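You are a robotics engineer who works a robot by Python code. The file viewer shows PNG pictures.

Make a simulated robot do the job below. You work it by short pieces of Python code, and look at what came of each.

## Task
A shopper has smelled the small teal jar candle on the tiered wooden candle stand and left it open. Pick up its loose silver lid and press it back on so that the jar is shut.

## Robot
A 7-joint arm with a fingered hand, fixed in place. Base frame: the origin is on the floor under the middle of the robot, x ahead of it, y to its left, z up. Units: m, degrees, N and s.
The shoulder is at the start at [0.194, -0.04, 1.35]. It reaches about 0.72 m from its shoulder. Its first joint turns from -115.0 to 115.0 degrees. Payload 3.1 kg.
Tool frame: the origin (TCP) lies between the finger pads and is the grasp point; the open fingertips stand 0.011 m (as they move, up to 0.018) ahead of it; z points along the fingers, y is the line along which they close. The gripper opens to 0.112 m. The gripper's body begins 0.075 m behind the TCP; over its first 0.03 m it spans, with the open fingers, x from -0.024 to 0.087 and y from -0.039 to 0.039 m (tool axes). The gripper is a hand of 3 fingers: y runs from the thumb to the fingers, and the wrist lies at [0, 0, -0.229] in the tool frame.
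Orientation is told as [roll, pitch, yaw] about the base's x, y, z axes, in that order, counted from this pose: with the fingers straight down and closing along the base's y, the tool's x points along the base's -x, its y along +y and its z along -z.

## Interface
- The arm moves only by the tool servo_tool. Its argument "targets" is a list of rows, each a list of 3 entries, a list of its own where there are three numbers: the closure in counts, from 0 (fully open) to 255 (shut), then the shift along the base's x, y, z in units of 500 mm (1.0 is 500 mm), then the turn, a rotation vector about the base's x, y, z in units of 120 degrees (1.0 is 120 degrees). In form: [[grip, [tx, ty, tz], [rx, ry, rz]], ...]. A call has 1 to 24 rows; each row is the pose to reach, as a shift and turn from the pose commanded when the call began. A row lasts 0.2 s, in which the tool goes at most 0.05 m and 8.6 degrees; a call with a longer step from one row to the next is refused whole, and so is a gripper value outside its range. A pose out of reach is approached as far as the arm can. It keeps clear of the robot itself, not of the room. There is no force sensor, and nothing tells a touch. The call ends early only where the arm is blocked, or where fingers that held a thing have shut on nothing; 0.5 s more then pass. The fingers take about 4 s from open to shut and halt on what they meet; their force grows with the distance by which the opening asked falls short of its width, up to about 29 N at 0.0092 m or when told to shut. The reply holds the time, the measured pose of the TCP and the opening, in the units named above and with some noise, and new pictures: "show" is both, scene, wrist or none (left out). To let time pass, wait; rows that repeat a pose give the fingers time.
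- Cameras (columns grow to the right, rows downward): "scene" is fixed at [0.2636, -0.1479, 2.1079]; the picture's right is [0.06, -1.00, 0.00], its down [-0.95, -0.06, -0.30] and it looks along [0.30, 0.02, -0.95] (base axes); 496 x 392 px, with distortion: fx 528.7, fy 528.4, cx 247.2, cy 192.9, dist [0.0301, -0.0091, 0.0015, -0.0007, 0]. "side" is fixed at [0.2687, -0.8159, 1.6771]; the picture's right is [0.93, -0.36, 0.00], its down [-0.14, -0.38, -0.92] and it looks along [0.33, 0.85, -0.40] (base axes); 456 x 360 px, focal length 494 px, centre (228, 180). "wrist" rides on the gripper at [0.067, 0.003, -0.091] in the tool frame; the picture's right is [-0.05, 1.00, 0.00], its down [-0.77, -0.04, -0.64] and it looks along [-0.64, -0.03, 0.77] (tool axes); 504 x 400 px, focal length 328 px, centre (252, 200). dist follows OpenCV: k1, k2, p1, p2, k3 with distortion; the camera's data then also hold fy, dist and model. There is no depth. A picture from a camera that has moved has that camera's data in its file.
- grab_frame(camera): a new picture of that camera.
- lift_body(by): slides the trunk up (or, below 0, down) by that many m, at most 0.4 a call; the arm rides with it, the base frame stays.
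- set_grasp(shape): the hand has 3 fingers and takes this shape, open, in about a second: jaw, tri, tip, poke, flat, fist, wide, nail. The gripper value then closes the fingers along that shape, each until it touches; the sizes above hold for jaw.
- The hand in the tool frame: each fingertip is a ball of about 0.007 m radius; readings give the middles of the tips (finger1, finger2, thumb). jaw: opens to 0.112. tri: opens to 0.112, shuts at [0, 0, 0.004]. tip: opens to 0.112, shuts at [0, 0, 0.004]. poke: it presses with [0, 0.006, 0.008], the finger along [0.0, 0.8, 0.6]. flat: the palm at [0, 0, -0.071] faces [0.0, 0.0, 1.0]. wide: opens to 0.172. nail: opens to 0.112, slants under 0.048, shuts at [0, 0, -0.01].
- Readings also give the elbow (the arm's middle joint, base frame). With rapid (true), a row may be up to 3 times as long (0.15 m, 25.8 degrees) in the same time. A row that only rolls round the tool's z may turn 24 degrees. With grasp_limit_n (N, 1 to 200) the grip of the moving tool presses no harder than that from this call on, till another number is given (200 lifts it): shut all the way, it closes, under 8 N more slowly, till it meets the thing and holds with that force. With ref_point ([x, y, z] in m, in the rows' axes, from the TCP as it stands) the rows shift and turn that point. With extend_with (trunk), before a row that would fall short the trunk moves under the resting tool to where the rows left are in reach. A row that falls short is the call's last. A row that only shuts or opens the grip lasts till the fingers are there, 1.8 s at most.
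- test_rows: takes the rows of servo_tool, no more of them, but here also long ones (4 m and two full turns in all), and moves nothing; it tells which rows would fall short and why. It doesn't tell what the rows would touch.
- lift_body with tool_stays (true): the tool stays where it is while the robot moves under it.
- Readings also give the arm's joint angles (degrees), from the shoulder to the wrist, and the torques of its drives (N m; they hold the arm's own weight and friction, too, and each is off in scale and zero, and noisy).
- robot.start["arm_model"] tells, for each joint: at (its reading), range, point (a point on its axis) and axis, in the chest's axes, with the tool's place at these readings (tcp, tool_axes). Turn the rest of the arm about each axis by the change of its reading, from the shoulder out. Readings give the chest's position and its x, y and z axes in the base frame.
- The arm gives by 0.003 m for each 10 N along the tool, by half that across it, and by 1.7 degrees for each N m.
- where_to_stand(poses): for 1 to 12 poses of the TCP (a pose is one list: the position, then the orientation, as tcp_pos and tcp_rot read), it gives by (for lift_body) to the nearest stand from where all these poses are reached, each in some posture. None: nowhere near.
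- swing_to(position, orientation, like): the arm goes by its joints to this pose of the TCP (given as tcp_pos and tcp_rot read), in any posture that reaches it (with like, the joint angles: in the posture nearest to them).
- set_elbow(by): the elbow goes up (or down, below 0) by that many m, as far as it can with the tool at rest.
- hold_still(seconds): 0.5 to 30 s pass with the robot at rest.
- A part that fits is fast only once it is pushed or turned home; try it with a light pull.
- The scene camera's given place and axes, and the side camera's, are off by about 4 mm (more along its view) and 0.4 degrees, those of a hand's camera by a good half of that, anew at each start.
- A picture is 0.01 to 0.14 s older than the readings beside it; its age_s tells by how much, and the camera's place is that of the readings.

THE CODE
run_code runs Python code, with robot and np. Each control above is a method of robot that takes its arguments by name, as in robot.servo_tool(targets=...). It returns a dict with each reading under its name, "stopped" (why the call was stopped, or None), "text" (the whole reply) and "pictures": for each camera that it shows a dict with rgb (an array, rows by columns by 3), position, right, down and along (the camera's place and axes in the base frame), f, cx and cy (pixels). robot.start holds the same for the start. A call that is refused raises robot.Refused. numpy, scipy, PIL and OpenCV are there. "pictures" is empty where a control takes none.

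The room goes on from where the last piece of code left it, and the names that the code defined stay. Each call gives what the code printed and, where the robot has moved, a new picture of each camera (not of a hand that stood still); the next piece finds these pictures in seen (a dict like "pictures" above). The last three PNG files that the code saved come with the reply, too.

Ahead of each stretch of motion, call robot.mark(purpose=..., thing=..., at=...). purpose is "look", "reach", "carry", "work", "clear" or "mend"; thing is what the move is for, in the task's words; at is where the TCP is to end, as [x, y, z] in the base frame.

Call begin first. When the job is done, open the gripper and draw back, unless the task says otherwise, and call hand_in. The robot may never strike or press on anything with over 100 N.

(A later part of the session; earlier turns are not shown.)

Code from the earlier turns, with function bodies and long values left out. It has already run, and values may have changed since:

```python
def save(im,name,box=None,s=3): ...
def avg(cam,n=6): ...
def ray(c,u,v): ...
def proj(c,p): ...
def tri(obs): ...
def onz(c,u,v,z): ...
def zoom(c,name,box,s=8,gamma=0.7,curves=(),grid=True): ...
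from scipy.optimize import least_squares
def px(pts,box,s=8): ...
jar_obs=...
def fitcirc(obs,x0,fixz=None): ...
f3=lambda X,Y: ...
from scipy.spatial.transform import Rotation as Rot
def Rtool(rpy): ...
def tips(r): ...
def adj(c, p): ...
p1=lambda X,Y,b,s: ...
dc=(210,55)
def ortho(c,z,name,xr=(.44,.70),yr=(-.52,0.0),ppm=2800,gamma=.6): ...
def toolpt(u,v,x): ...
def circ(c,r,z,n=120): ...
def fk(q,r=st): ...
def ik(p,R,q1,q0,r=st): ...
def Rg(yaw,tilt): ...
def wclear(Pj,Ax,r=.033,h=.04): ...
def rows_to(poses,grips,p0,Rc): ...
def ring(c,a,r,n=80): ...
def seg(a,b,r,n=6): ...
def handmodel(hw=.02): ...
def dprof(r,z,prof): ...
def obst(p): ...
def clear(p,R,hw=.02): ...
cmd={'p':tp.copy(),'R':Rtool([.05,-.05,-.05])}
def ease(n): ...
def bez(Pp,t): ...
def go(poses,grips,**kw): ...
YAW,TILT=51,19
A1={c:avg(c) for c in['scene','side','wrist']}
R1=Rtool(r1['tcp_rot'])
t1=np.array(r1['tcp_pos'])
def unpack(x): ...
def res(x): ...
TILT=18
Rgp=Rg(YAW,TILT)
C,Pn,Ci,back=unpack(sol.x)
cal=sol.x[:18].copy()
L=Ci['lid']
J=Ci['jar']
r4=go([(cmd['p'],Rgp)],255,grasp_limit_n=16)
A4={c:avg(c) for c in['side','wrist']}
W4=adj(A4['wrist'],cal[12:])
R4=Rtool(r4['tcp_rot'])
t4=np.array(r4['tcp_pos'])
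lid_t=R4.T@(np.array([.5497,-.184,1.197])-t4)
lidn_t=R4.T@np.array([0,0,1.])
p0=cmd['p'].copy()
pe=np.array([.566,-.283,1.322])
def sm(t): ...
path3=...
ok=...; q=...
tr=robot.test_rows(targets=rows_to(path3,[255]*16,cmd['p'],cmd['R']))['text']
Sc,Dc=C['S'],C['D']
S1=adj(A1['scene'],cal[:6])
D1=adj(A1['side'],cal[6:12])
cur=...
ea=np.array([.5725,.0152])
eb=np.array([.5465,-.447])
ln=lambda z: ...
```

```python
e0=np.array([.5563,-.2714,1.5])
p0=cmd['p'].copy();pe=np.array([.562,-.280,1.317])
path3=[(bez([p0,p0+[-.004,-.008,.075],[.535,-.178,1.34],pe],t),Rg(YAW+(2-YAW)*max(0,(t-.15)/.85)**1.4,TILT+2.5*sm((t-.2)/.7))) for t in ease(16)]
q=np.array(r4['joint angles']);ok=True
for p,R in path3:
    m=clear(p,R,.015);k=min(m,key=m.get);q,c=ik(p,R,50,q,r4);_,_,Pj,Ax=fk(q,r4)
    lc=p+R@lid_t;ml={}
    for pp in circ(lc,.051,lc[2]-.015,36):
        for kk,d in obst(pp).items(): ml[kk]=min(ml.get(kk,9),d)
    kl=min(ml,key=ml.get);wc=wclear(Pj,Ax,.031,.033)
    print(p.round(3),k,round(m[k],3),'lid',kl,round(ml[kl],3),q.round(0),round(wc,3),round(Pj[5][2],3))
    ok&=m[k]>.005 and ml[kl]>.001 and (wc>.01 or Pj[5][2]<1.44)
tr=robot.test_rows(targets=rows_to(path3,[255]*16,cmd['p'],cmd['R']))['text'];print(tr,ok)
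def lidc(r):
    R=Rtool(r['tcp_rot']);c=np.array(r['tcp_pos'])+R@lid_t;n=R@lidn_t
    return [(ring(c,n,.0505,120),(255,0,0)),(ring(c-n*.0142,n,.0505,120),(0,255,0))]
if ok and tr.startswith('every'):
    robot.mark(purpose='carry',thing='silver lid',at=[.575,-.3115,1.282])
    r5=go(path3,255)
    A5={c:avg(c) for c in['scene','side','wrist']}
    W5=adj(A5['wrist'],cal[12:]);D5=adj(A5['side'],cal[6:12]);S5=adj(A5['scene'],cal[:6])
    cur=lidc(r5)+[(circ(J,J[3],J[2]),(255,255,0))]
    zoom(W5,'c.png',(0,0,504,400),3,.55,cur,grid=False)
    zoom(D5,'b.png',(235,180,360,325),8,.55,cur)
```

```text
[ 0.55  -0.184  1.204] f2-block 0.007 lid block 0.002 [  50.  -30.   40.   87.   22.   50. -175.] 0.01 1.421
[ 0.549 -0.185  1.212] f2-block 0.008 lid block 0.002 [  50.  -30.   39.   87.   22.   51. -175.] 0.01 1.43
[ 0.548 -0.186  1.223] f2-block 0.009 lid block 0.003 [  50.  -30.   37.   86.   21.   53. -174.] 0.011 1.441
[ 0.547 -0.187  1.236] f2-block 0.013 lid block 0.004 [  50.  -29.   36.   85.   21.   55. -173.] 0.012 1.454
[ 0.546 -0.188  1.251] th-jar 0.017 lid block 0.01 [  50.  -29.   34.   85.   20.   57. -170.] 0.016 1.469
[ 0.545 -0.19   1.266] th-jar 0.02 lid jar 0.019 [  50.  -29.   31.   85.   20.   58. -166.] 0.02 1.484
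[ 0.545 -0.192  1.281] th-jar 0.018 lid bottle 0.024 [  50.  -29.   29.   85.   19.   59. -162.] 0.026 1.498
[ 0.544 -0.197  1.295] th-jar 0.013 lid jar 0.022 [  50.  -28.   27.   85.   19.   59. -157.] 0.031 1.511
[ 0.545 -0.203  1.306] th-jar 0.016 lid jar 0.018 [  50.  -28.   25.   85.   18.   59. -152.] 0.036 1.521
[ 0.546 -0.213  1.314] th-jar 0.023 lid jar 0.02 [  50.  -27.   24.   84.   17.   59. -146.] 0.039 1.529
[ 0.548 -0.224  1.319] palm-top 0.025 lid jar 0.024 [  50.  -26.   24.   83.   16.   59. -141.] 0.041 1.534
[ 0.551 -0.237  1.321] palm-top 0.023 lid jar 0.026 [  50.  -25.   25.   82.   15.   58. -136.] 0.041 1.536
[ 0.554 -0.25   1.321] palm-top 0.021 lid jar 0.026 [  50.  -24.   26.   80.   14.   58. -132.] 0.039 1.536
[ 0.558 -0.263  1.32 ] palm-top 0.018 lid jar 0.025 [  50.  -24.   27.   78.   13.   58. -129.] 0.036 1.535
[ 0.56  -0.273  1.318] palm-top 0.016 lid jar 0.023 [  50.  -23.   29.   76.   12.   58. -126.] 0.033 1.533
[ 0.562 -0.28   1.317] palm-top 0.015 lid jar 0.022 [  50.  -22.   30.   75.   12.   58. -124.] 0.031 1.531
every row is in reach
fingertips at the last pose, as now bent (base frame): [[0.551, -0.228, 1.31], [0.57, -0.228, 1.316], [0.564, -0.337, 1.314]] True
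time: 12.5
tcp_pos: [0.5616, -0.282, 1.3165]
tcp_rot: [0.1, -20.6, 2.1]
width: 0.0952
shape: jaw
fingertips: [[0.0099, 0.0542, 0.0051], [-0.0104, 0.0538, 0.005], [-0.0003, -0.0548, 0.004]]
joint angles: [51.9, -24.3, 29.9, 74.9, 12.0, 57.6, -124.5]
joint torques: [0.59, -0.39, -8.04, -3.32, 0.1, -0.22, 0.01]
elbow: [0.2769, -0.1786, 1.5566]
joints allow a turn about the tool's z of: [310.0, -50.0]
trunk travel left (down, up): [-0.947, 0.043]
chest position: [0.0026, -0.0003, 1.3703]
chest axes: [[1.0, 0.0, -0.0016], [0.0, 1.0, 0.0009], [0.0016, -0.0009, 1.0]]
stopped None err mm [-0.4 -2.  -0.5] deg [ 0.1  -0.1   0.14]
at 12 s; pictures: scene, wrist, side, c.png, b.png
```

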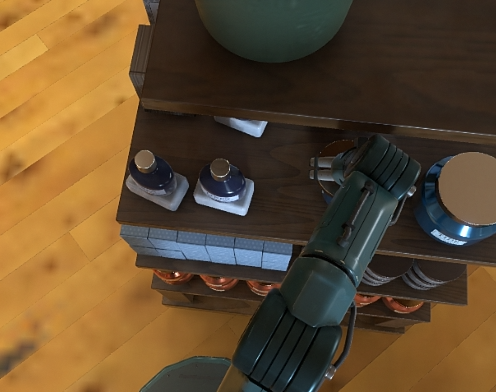

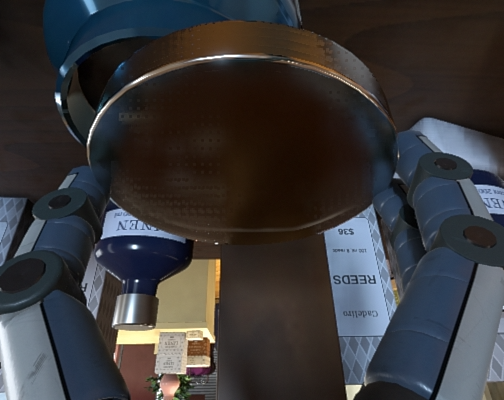

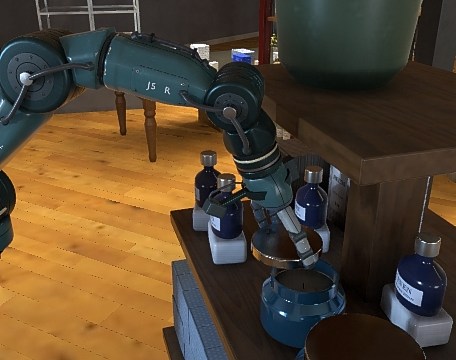

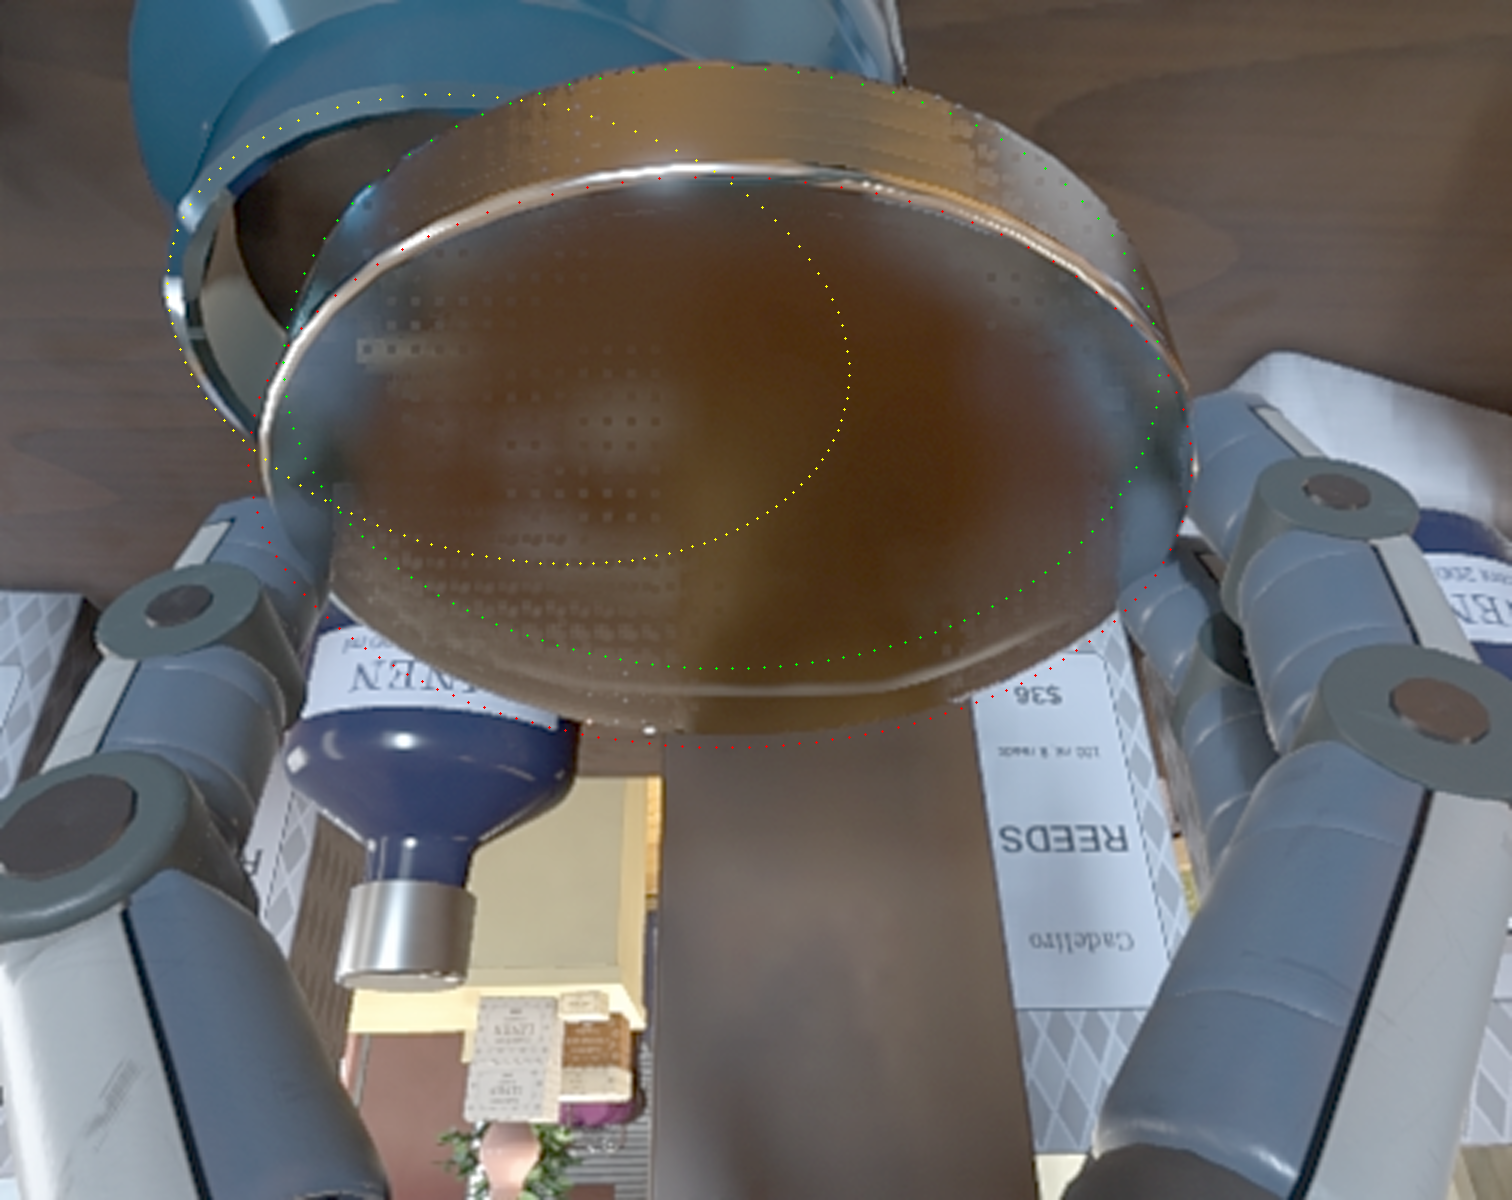

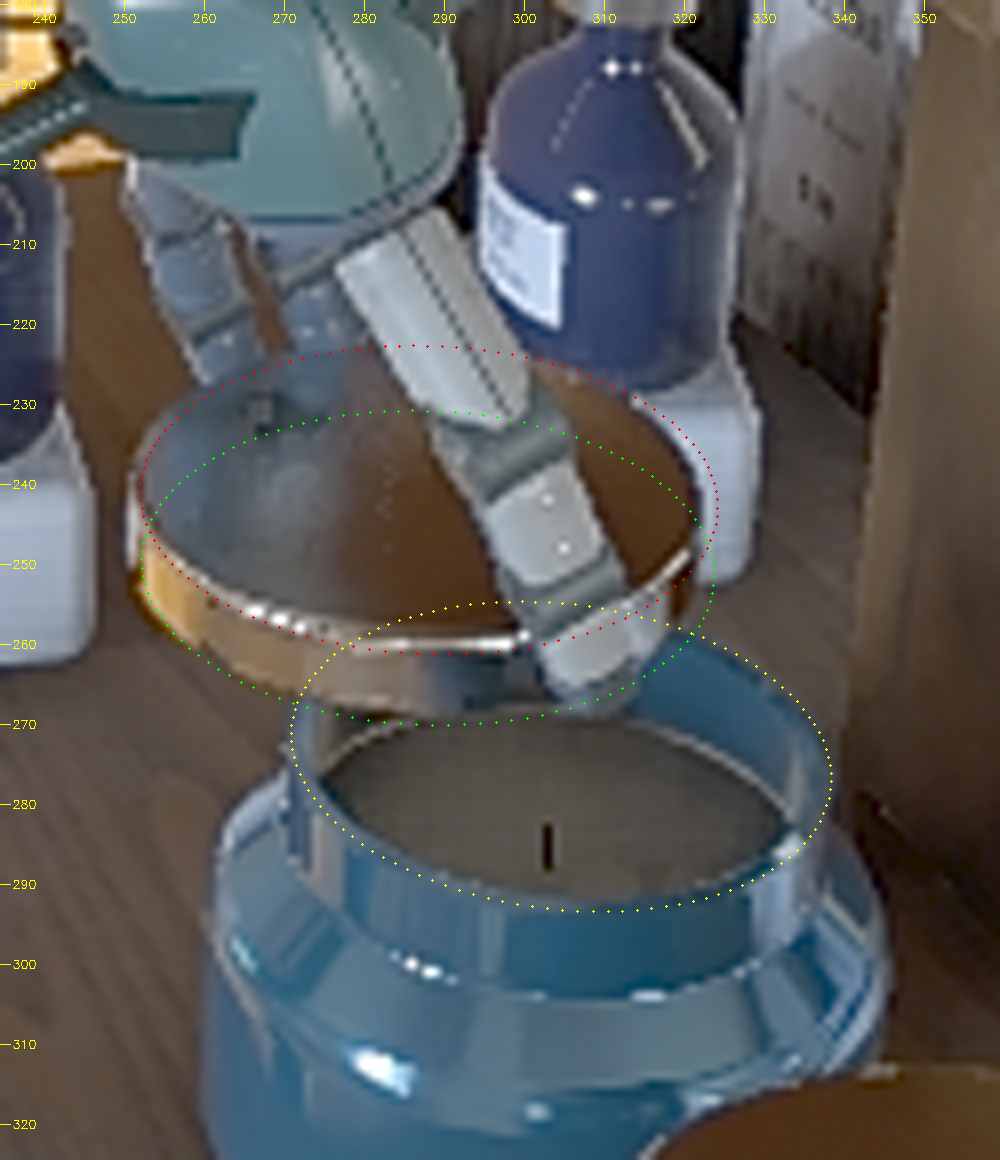

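```python
b5=(235,180)
ob={'W':{'bot':[f3(*p) for p in[(730,60),(600,74),(510,102),(420,146),(350,202),(308,275),(860,76),(960,106),(1050,160),(1115,228)]],
 'top':[f3(*p) for p in[(335,600),(420,660),(560,717),(720,735),(860,725),(975,693),(1070,643)]],
 'bev':[f3(*p) for p in[(1197,460),(259,450),(700,162),(550,181),(420,232),(330,298),(860,177),(1000,222),(1100,285)]],
 'jar':[f3(*p) for p in[(430,86),(330,101),(250,140),(185,203),(165,280),(180,350),(235,425)]]},
 'D':{'bot':px([(133,565),(165,635),(240,682),(330,708),(430,714),(520,707),(685,625)],b5),
 'top':px([(160,420),(220,378),(330,350),(560,368),(640,403),(690,455)],b5),
 'bev':px([(128,495),(706,510),(260,620),(400,651),(500,650)],b5),
 'jar':jar_obs[1][1]},
 'S':{'jar':jar_obs[0][1]}}
def pdist(c,P3,uvs):
    Q=proj(c,P3);out=[];cen=Q.mean(0)
    for uv in uvs:
        i=np.argmin(np.hypot(*(Q[:-1]-uv).T));t=Q[i+1]-Q[i-1 if i else -2];n=np.array([t[1],-t[0]]);n/=np.linalg.norm(n)
        if n@(Q[i]-cen)<0:n=-n
        out.append((np.array(uv)-Q[i])@n)
    return np.array(out)
def ringx(c,n,r,N=400):
    u=np.cross(n,[0,1,0]);u/=np.linalg.norm(u);v=np.cross(n,u);t=np.linspace(0,2*np.pi,N)
    return c+r*(np.outer(np.cos(t),u)+np.outer(np.sin(t),v))
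def shapes(x):
    n=np.array([x[3],x[4],1]);n/=np.linalg.norm(n);c=x[:3]
    return {'top':ringx(c,n,x[5]-.001),'bev':ringx(c-n*.0014,n,x[5]),'bot':ringx(c-n*x[6],n,x[5]),'jar':ringx(x[7:10],np.array([0,0,1.]),x[10])}
def fitrel(cams,ob,r,sr=.0004):
    R=Rtool(r['tcp_rot']);c0=np.array(r['tcp_pos'])+R@lid_t
    ks=list(cams)
    def cc(x):
        o={}
        for i,k in enumerate(ks): d=dict(cams[k]);d['position']=d['position']+x[11+3*i:14+3*i];o[k]=d
        return o
    def f(x):
        sh=shapes(x);cs=cc(x)
        rr=list(x[11:]/.001)+[(x[5]-.0504)/sr,(x[10]-.0467)/sr,(x[6]-.0148)/.001]+list((x[7:10]-J[:3])/.002)
        for k in ks:
            for nm,uv in ob[k].items(): rr+=list(pdist(cs[k],sh[nm],uv)/(.8 if k=='W' else .4))
        return np.array(rr)
    s=least_squares(f,np.r_[c0,0,0,.0504,.0148,J,np.zeros(3*len(ks))],x_scale=.001,diff_step=None,loss='soft_l1')
    x=s.x;cov=np.linalg.inv(s.jac.T@s.jac)
    print('lid',x[:3].round(4),'tilt',np.degrees(x[3:5]).round(2),'r,h',x[5:7].round(4),'jar',x[7:11].round(4),'off',(x[11:]*1000).round(1),'rms',np.std(s.fun).round(2))
    Mx=np.zeros((3,len(x)));Mx[:,:3]=-np.eye(3);Mx[:,7:10]=np.eye(3)
    print('jar-lid',(x[7:10]-x[:3]).round(4),'+-',np.sqrt(np.diag(Mx@cov@Mx.T)).round(4),'tilt +-',np.degrees(np.sqrt(np.diag(cov)[3:5])).round(2))
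    return x,cc(x)
x5,cs=fitrel({'W':W5,'D':D5,'S':S5},ob,r5)
R5=Rtool(r5['tcp_rot']);n5=np.r_[x5[3:5],1];n5/=np.linalg.norm(n5)
print(R5.T@(x5[:3]-r5['tcp_pos']),R5.T@n5)
sh=shapes(x5);cur=[(sh[k][::4],c) for k,c in[('top',(255,0,0)),('bev',(255,0,255)),('bot',(0,255,0)),('jar',(255,255,0))]]
zoom(cs['W'],'c.png',(40,0,420,260),4,.55,cur,grid=False);zoom(cs['D'],'b.png',(235,200,360,325),9,.55,cur)
zoom(cs['S'],'a.png',(295,110,440,230),9,.55,cur)
```

```text
lid [ 0.5628 -0.2811  1.3148] tilt [-1.75 -0.55] r,h [0.0504 0.0146] jar [ 0.5768 -0.3119  1.2752  0.0469] off [-0.5  0.6  1.1  0.5 -0.4 -0.7 -0.1 -0.1  0. ] rms 0.85
jar-lid [ 0.014  -0.0308 -0.0396] +- [0.0004 0.0003 0.0003] tilt +- [0.22 0.24]
[-0.00056681  0.0008585   0.00197929] [-0.32275721 -0.0069033  -0.94645662]
at 12 s; pictures: c.png, b.png, a.png
```

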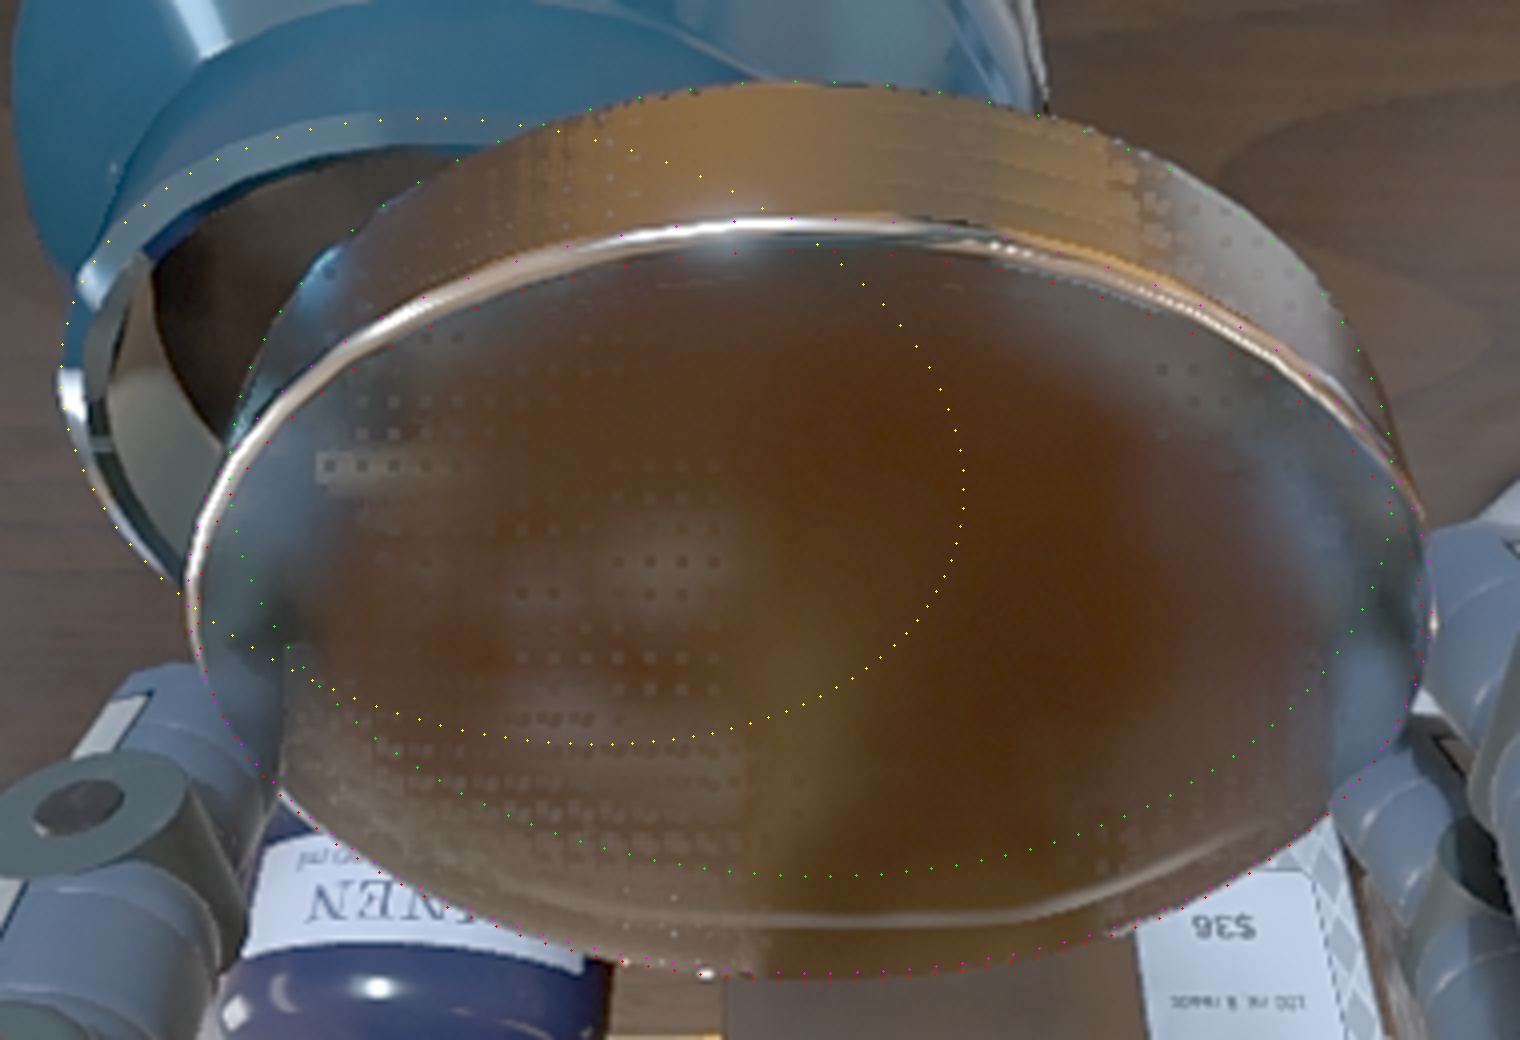

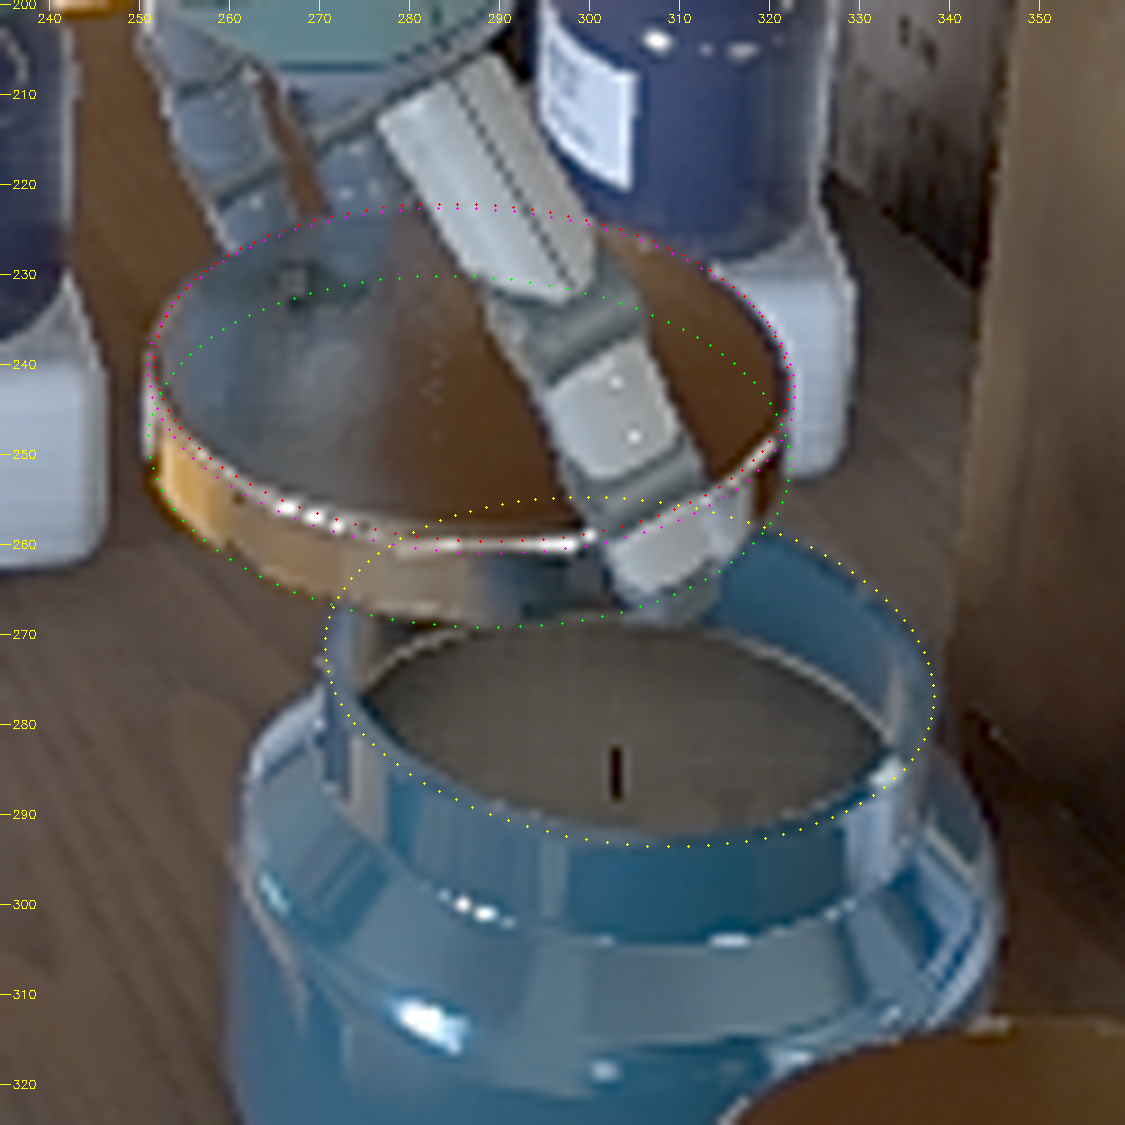

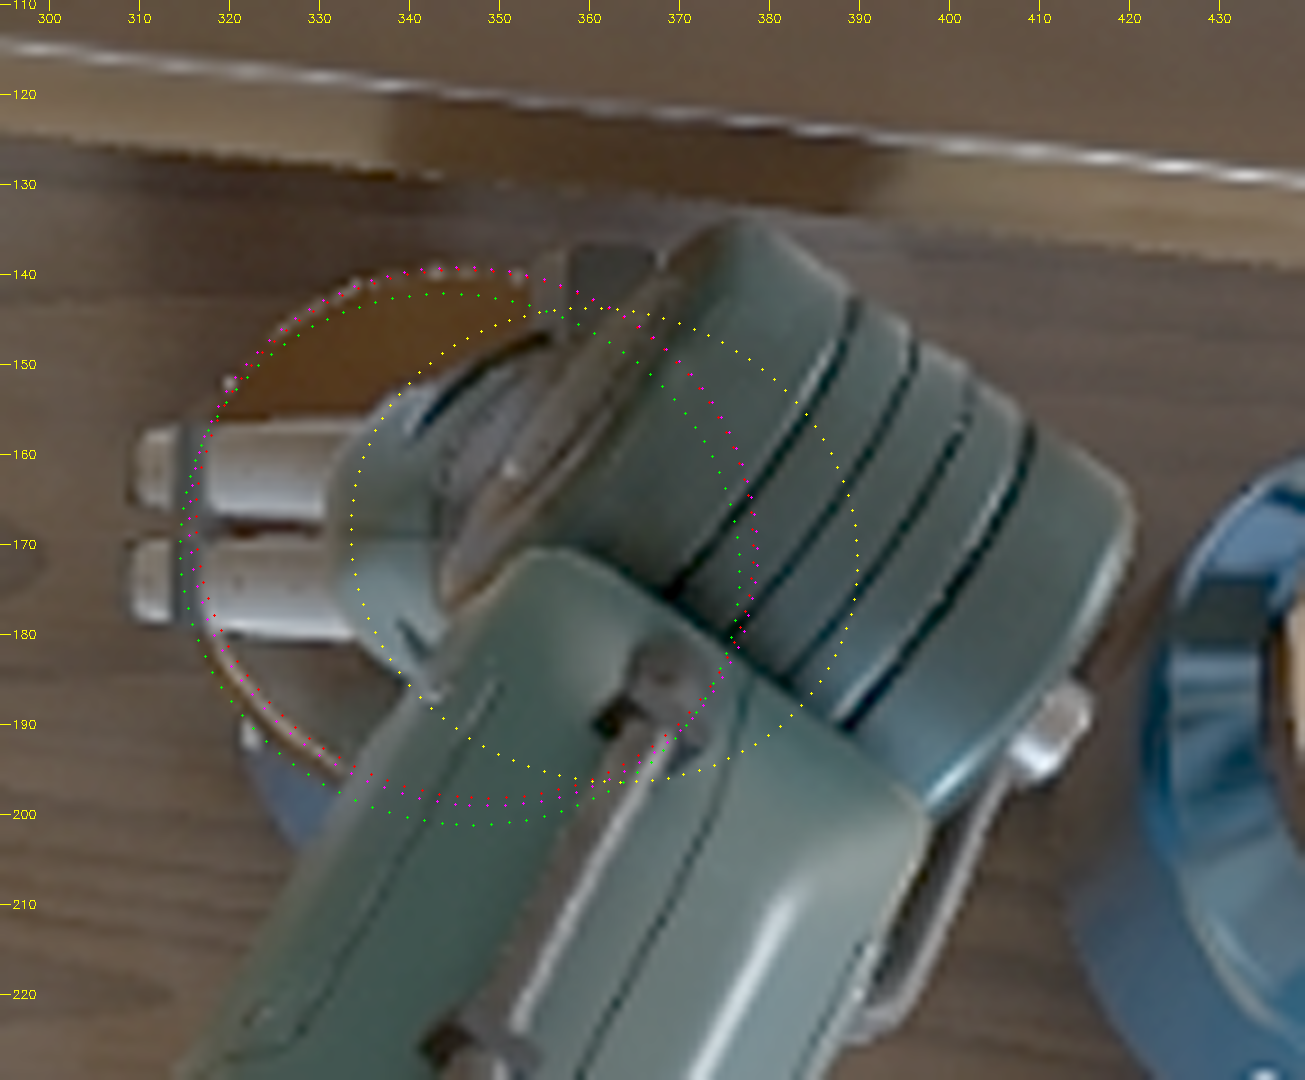

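```python
lid_t=R5.T@(x5[:3]-r5['tcp_pos']);lidn_t=R5.T@n5
def level(R,extra=0):
    n=R@lidn_t;ax=np.cross(n,[0,0,1.]);Rl=Rot.from_rotvec(ax/np.linalg.norm(ax)*np.arcsin(np.linalg.norm(ax))).as_matrix()@R
    return Rot.from_euler('y',-extra,degrees=True).as_matrix()@Rl
Rh=level(Rg(0,19),1.0)
Jc=x5[7:10].copy()
err=np.array([-.0006,-.0017,0.0003])
ph=Jc+[0,0,.0146+.0042]-Rh@lid_t-err
p0=cmd['p'].copy();Rc=cmd['R'];dv=Rot.from_matrix(Rh@Rc.T).as_rotvec()
path4=[(bez([p0,p0+[.006,-.018,-.005],ph+[-.001,0,.010],ph],t),Rot.from_rotvec(dv*t**2).as_matrix()@Rc) for t in ease(7)]
print(ph,[round(clear(p+err,R)['palm-top'],4) for p,R in path4])
robot.mark(purpose='carry',thing='silver lid',at=[float(ph[0]),float(ph[1]),1.28])
r6=go(path4,255)
A6={c:avg(c) for c in['scene','side','wrist']}
W6=adj(A6['wrist'],cal[12:]);D6=adj(A6['side'],cal[6:12]);S6=adj(A6['scene'],cal[:6])
for c_,o in((W6,x5[11:14]),(D6,x5[14:17])): c_['position']=c_['position']+o
cur=lidc(r6)+[(circ(Jc,.0469,Jc[2]),(255,255,0))]
print('pred jar-lid',Jc-(np.array(r6['tcp_pos'])+Rtool(r6['tcp_rot'])@lid_t))
zoom(W6,'c.png',(0,0,504,400),3,.55,cur,grid=False)
zoom(D6,'b.png',(250,215,360,325),10,.55)
zoom(S6,'a.png',(305,110,440,230),9,.55,cur)
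```

```text
[ 0.57620096 -0.31100687  1.29538793] [np.float64(0.0143), np.float64(0.012), np.float64(0.0094), np.float64(0.0076), np.float64(0.0059), np.float64(0.0058), np.float64(0.0061)]
time: 14.2
tcp_pos: [0.5743, -0.3126, 1.2962]
tcp_rot: [-0.4, -20.0, 0.2]
width: 0.0952
shape: jaw
fingertips: [[0.0099, 0.0542, 0.0051], [-0.0104, 0.0538, 0.005], [-0.0003, -0.0548, 0.004]]
joint angles: [50.4, -20.1, 38.1, 65.7, 11.2, 59.0, -124.7]
joint torques: [-0.3, 0.35, -8.47, -3.51, 0.07, -0.15, 0.0]
elbow: [0.2979, -0.1936, 1.5371]
joints allow a turn about the tool's z of: [310.0, -50.0]
trunk travel left (down, up): [-0.947, 0.043]
chest position: [0.0024, -0.0003, 1.3703]
chest axes: [[1.0, 0.0, -0.0015], [0.0, 1.0, 0.0009], [0.0015, -0.0009, 1.0]]
stopped None err mm [-1.9 -1.6  0.8] deg [ 0.02 -0.17  0.07]
pred jar-lid [ 0.00129703 -0.00010893 -0.01931594]
at 14 s; pictures: scene, wrist, side, c.png, b.png, a.png
```

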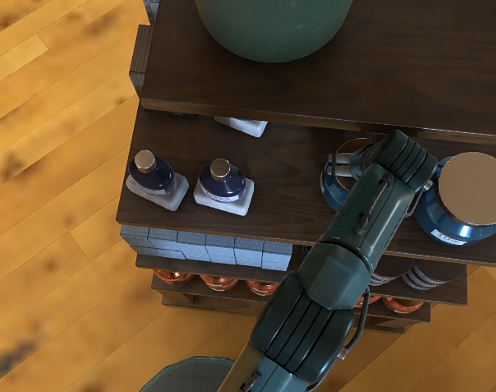

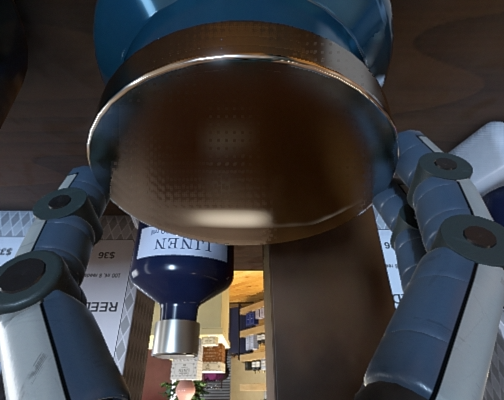

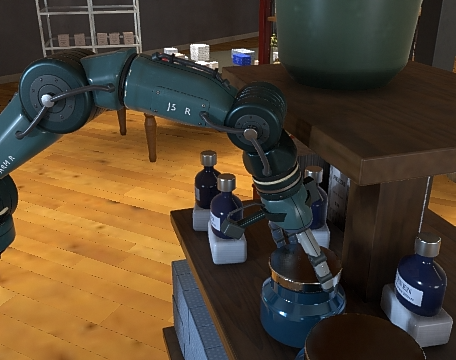

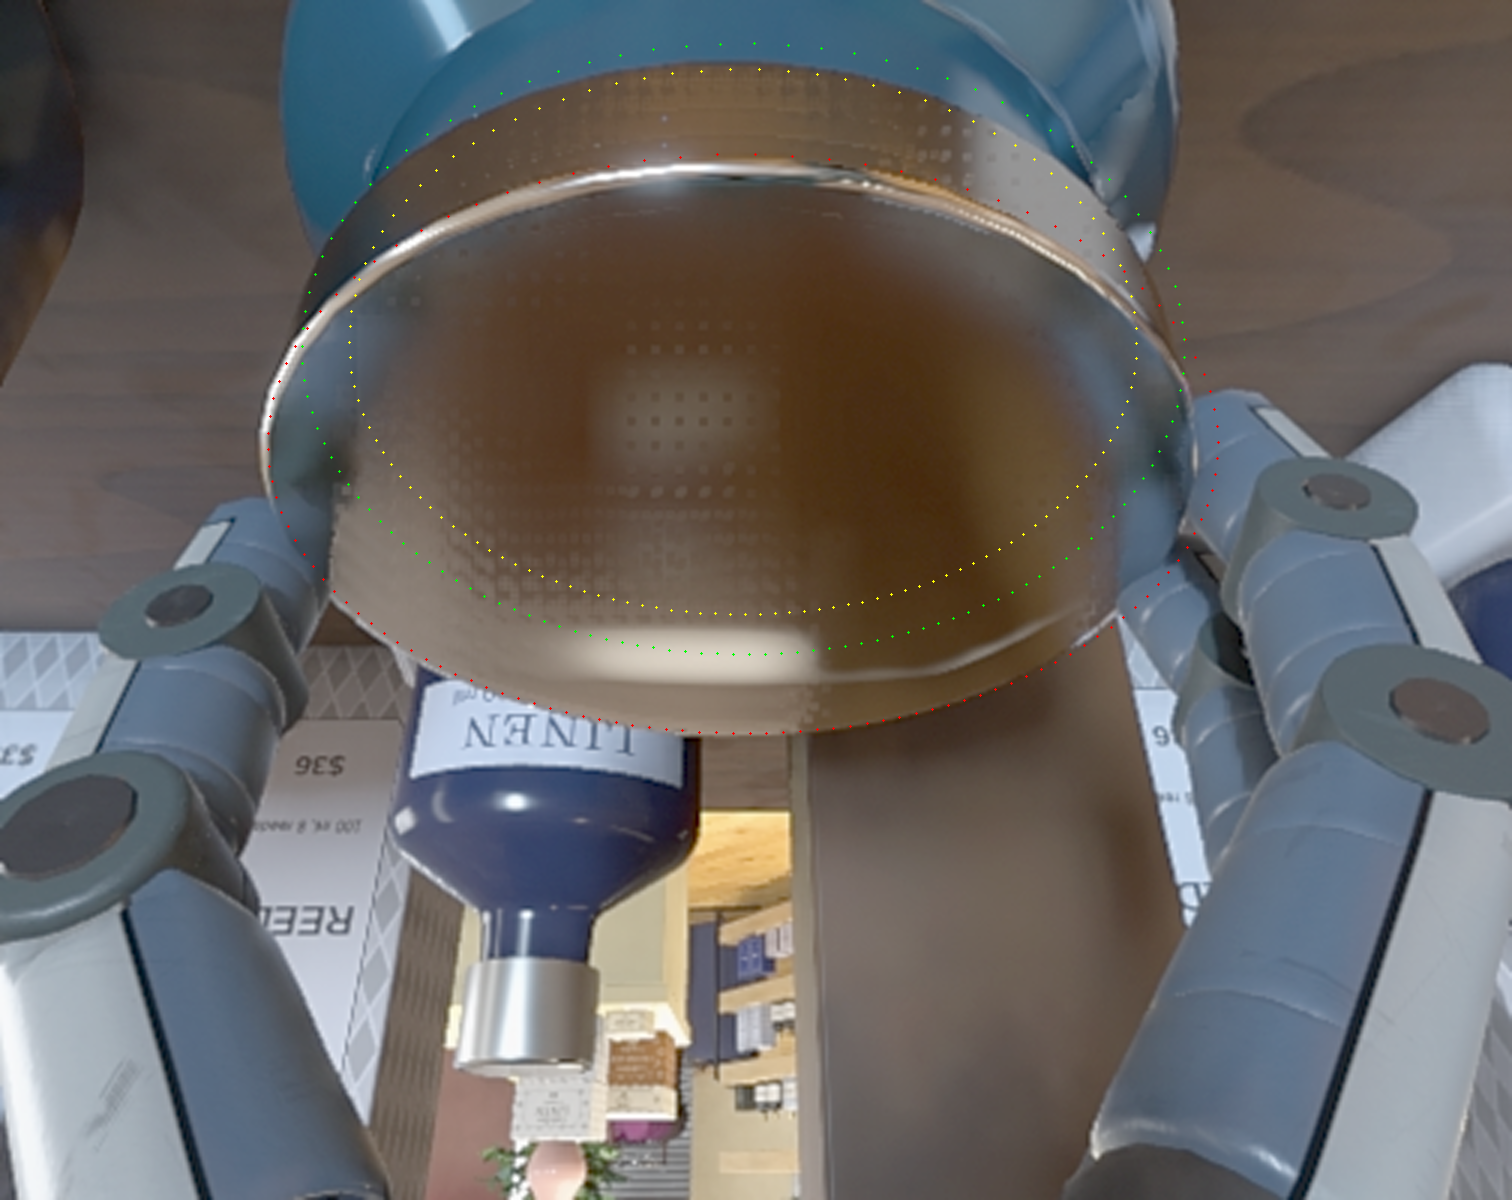

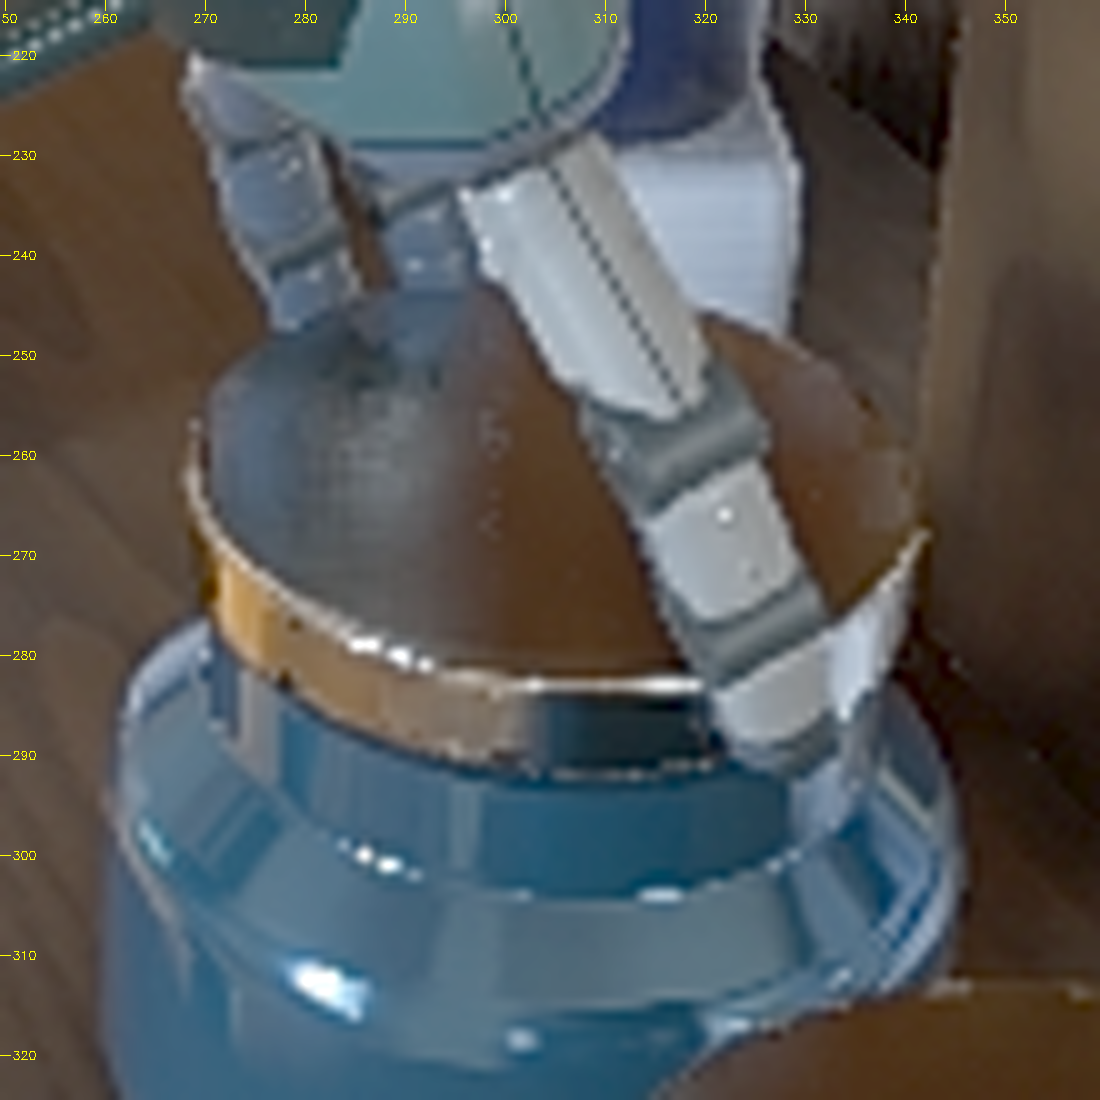

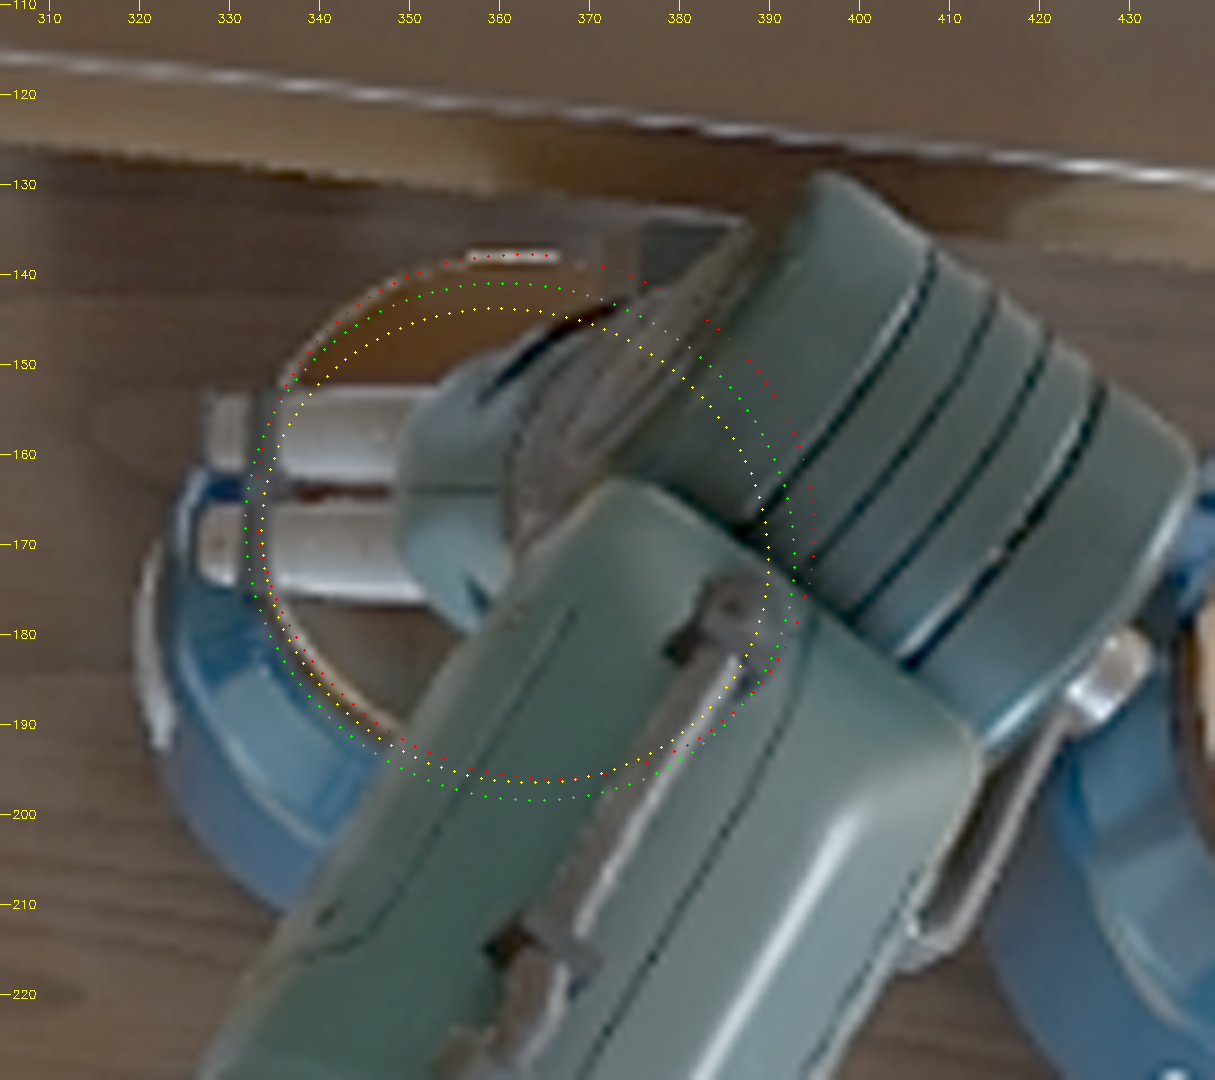

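```python
b6=(250,215)
nk5=[f3(*p) for p in[(300,35),(235,90),(205,145),(600,20),(690,55)]]
nk6=[f3(*p) for p in[(470,40),(410,105),(380,155),(930,5),(1000,50),(1060,115),(1090,175)]]
nkD=px([(365,855),(520,893),(660,893),(780,862),(265,795)],b6,10)
up=np.array([0,0,1.])
s=least_squares(lambda y:np.r_[pdist(cs['W'],ringx(Jc-up*y[0],up,y[1]),nk5),pdist(cs['D'],ringx(Jc-up*y[0],up,y[1]),nkD)*2,(y[1]-.0472)/.0007],[.018,.047],x_scale=.001);print(s.x,s.fun.round(1));hn,rn=s.x
_sh=shapes
def shapes(x):
    d=_sh(x);d['neck']=ringx(x[7:10]-up*hn,up,rn);return d
ob6={'W':{k:ob['W'][k] for k in('bot','top','bev')},'D':{'jar':jar_obs[1][1],'neck':nkD,
 'bot':px([(215,620),(290,685),(400,745),(500,770),(620,780),(700,772)],b6,10),
 'top':px([(225,385),(300,325),(400,292),(730,318),(785,340),(865,400)],b6,10),
 'bev':px([(186,475),(240,572),(365,650),(530,690),(670,692),(880,595),(927,535)],b6,10)},
 'S':{'jar':jar_obs[0][1],'bev':px([(510,252),(390,283),(320,340),(285,385),(320,690),(380,733)],(305,110),9)}}
ob6['W']['neck']=nk6
W6=adj(A6['wrist'],cal[12:])
x6,cs6=fitrel({'W':W6,'D':D6,'S':S6},ob6,r6)
```

```text
[0.017502   0.04708917] [-0.7 -0.4  0.4 -0.8  1.4  0.3 -0.5 -0.4  0.5  0.8 -0.2]
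lid [ 0.5765 -0.3125  1.2947] tilt [-0.93  0.05] r,h [0.0503 0.0145] jar [ 0.5767 -0.3122  1.2753  0.0468] off [-0.2  1.5  0.5  0.  -0.  -0.2  0.1 -0.8 -0.1] rms 0.94
jar-lid [ 0.0002  0.0002 -0.0193] +- [0.0003 0.0002 0.0004] tilt +- [0.21 0.23]
at 14 s; pictures: none, as the robot has not moved
```

```python
Rl=Rot.from_euler('y',.95,degrees=True).as_matrix()@Rh
p0=cmd['p'].copy();pp=p0+[.0004,.0001,-.0215]
dv=Rot.from_matrix(Rl@Rh.T).as_rotvec()
robot.mark(purpose='work',thing='silver lid on the teal jar',at=[float(v) for v in pp])
r7=go([(p0+(pp-p0)*t,Rot.from_rotvec(dv*min(1,t*2.5)).as_matrix()@Rh) for t in(.13,.29,.45,.6,.73,.84,.93,1)],255)
A7={c:avg(c) for c in['scene','side','wrist']}
W7=adj(A7['wrist'],cal[12:]);D7=dict(cs6['D']);D7['rgb']=A7['side']['rgb']
zoom(W7,'c.png',(0,0,504,400),3,.55,grid=False)
zoom(D7,'b.png',(250,215,360,325),10,.55)
```

```text
time: 16.0
tcp_pos: [0.5768, -0.3118, 1.2794]
tcp_rot: [-0.3, -19.1, 0.1]
width: 0.0947
shape: jaw
fingertips: [[0.0099, 0.0542, 0.0051], [-0.0104, 0.0538, 0.005], [0.0004, -0.0558, 0.0035]]
joint angles: [50.2, -20.1, 40.2, 66.4, 10.9, 57.0, -124.7]
joint torques: [0.24, -0.41, -4.09, 0.02, -0.26, 0.58, 0.01]
elbow: [0.3055, -0.1976, 1.5284]
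joints allow a turn about the tool's z of: [310.0, -50.0]
trunk travel left (down, up): [-0.947, 0.043]
chest position: [-0.0001, -0.0004, 1.3712]
chest axes: [[1.0, 0.0, -0.0004], [0.0, 1.0, 0.0003], [0.0004, -0.0003, 1.0]]
stopped None err mm [ 0.2 -0.9  5.5] deg [ 0.11 -0.22  0.  ]
at 16 s; pictures: scene, wrist, side, c.png, b.png
```

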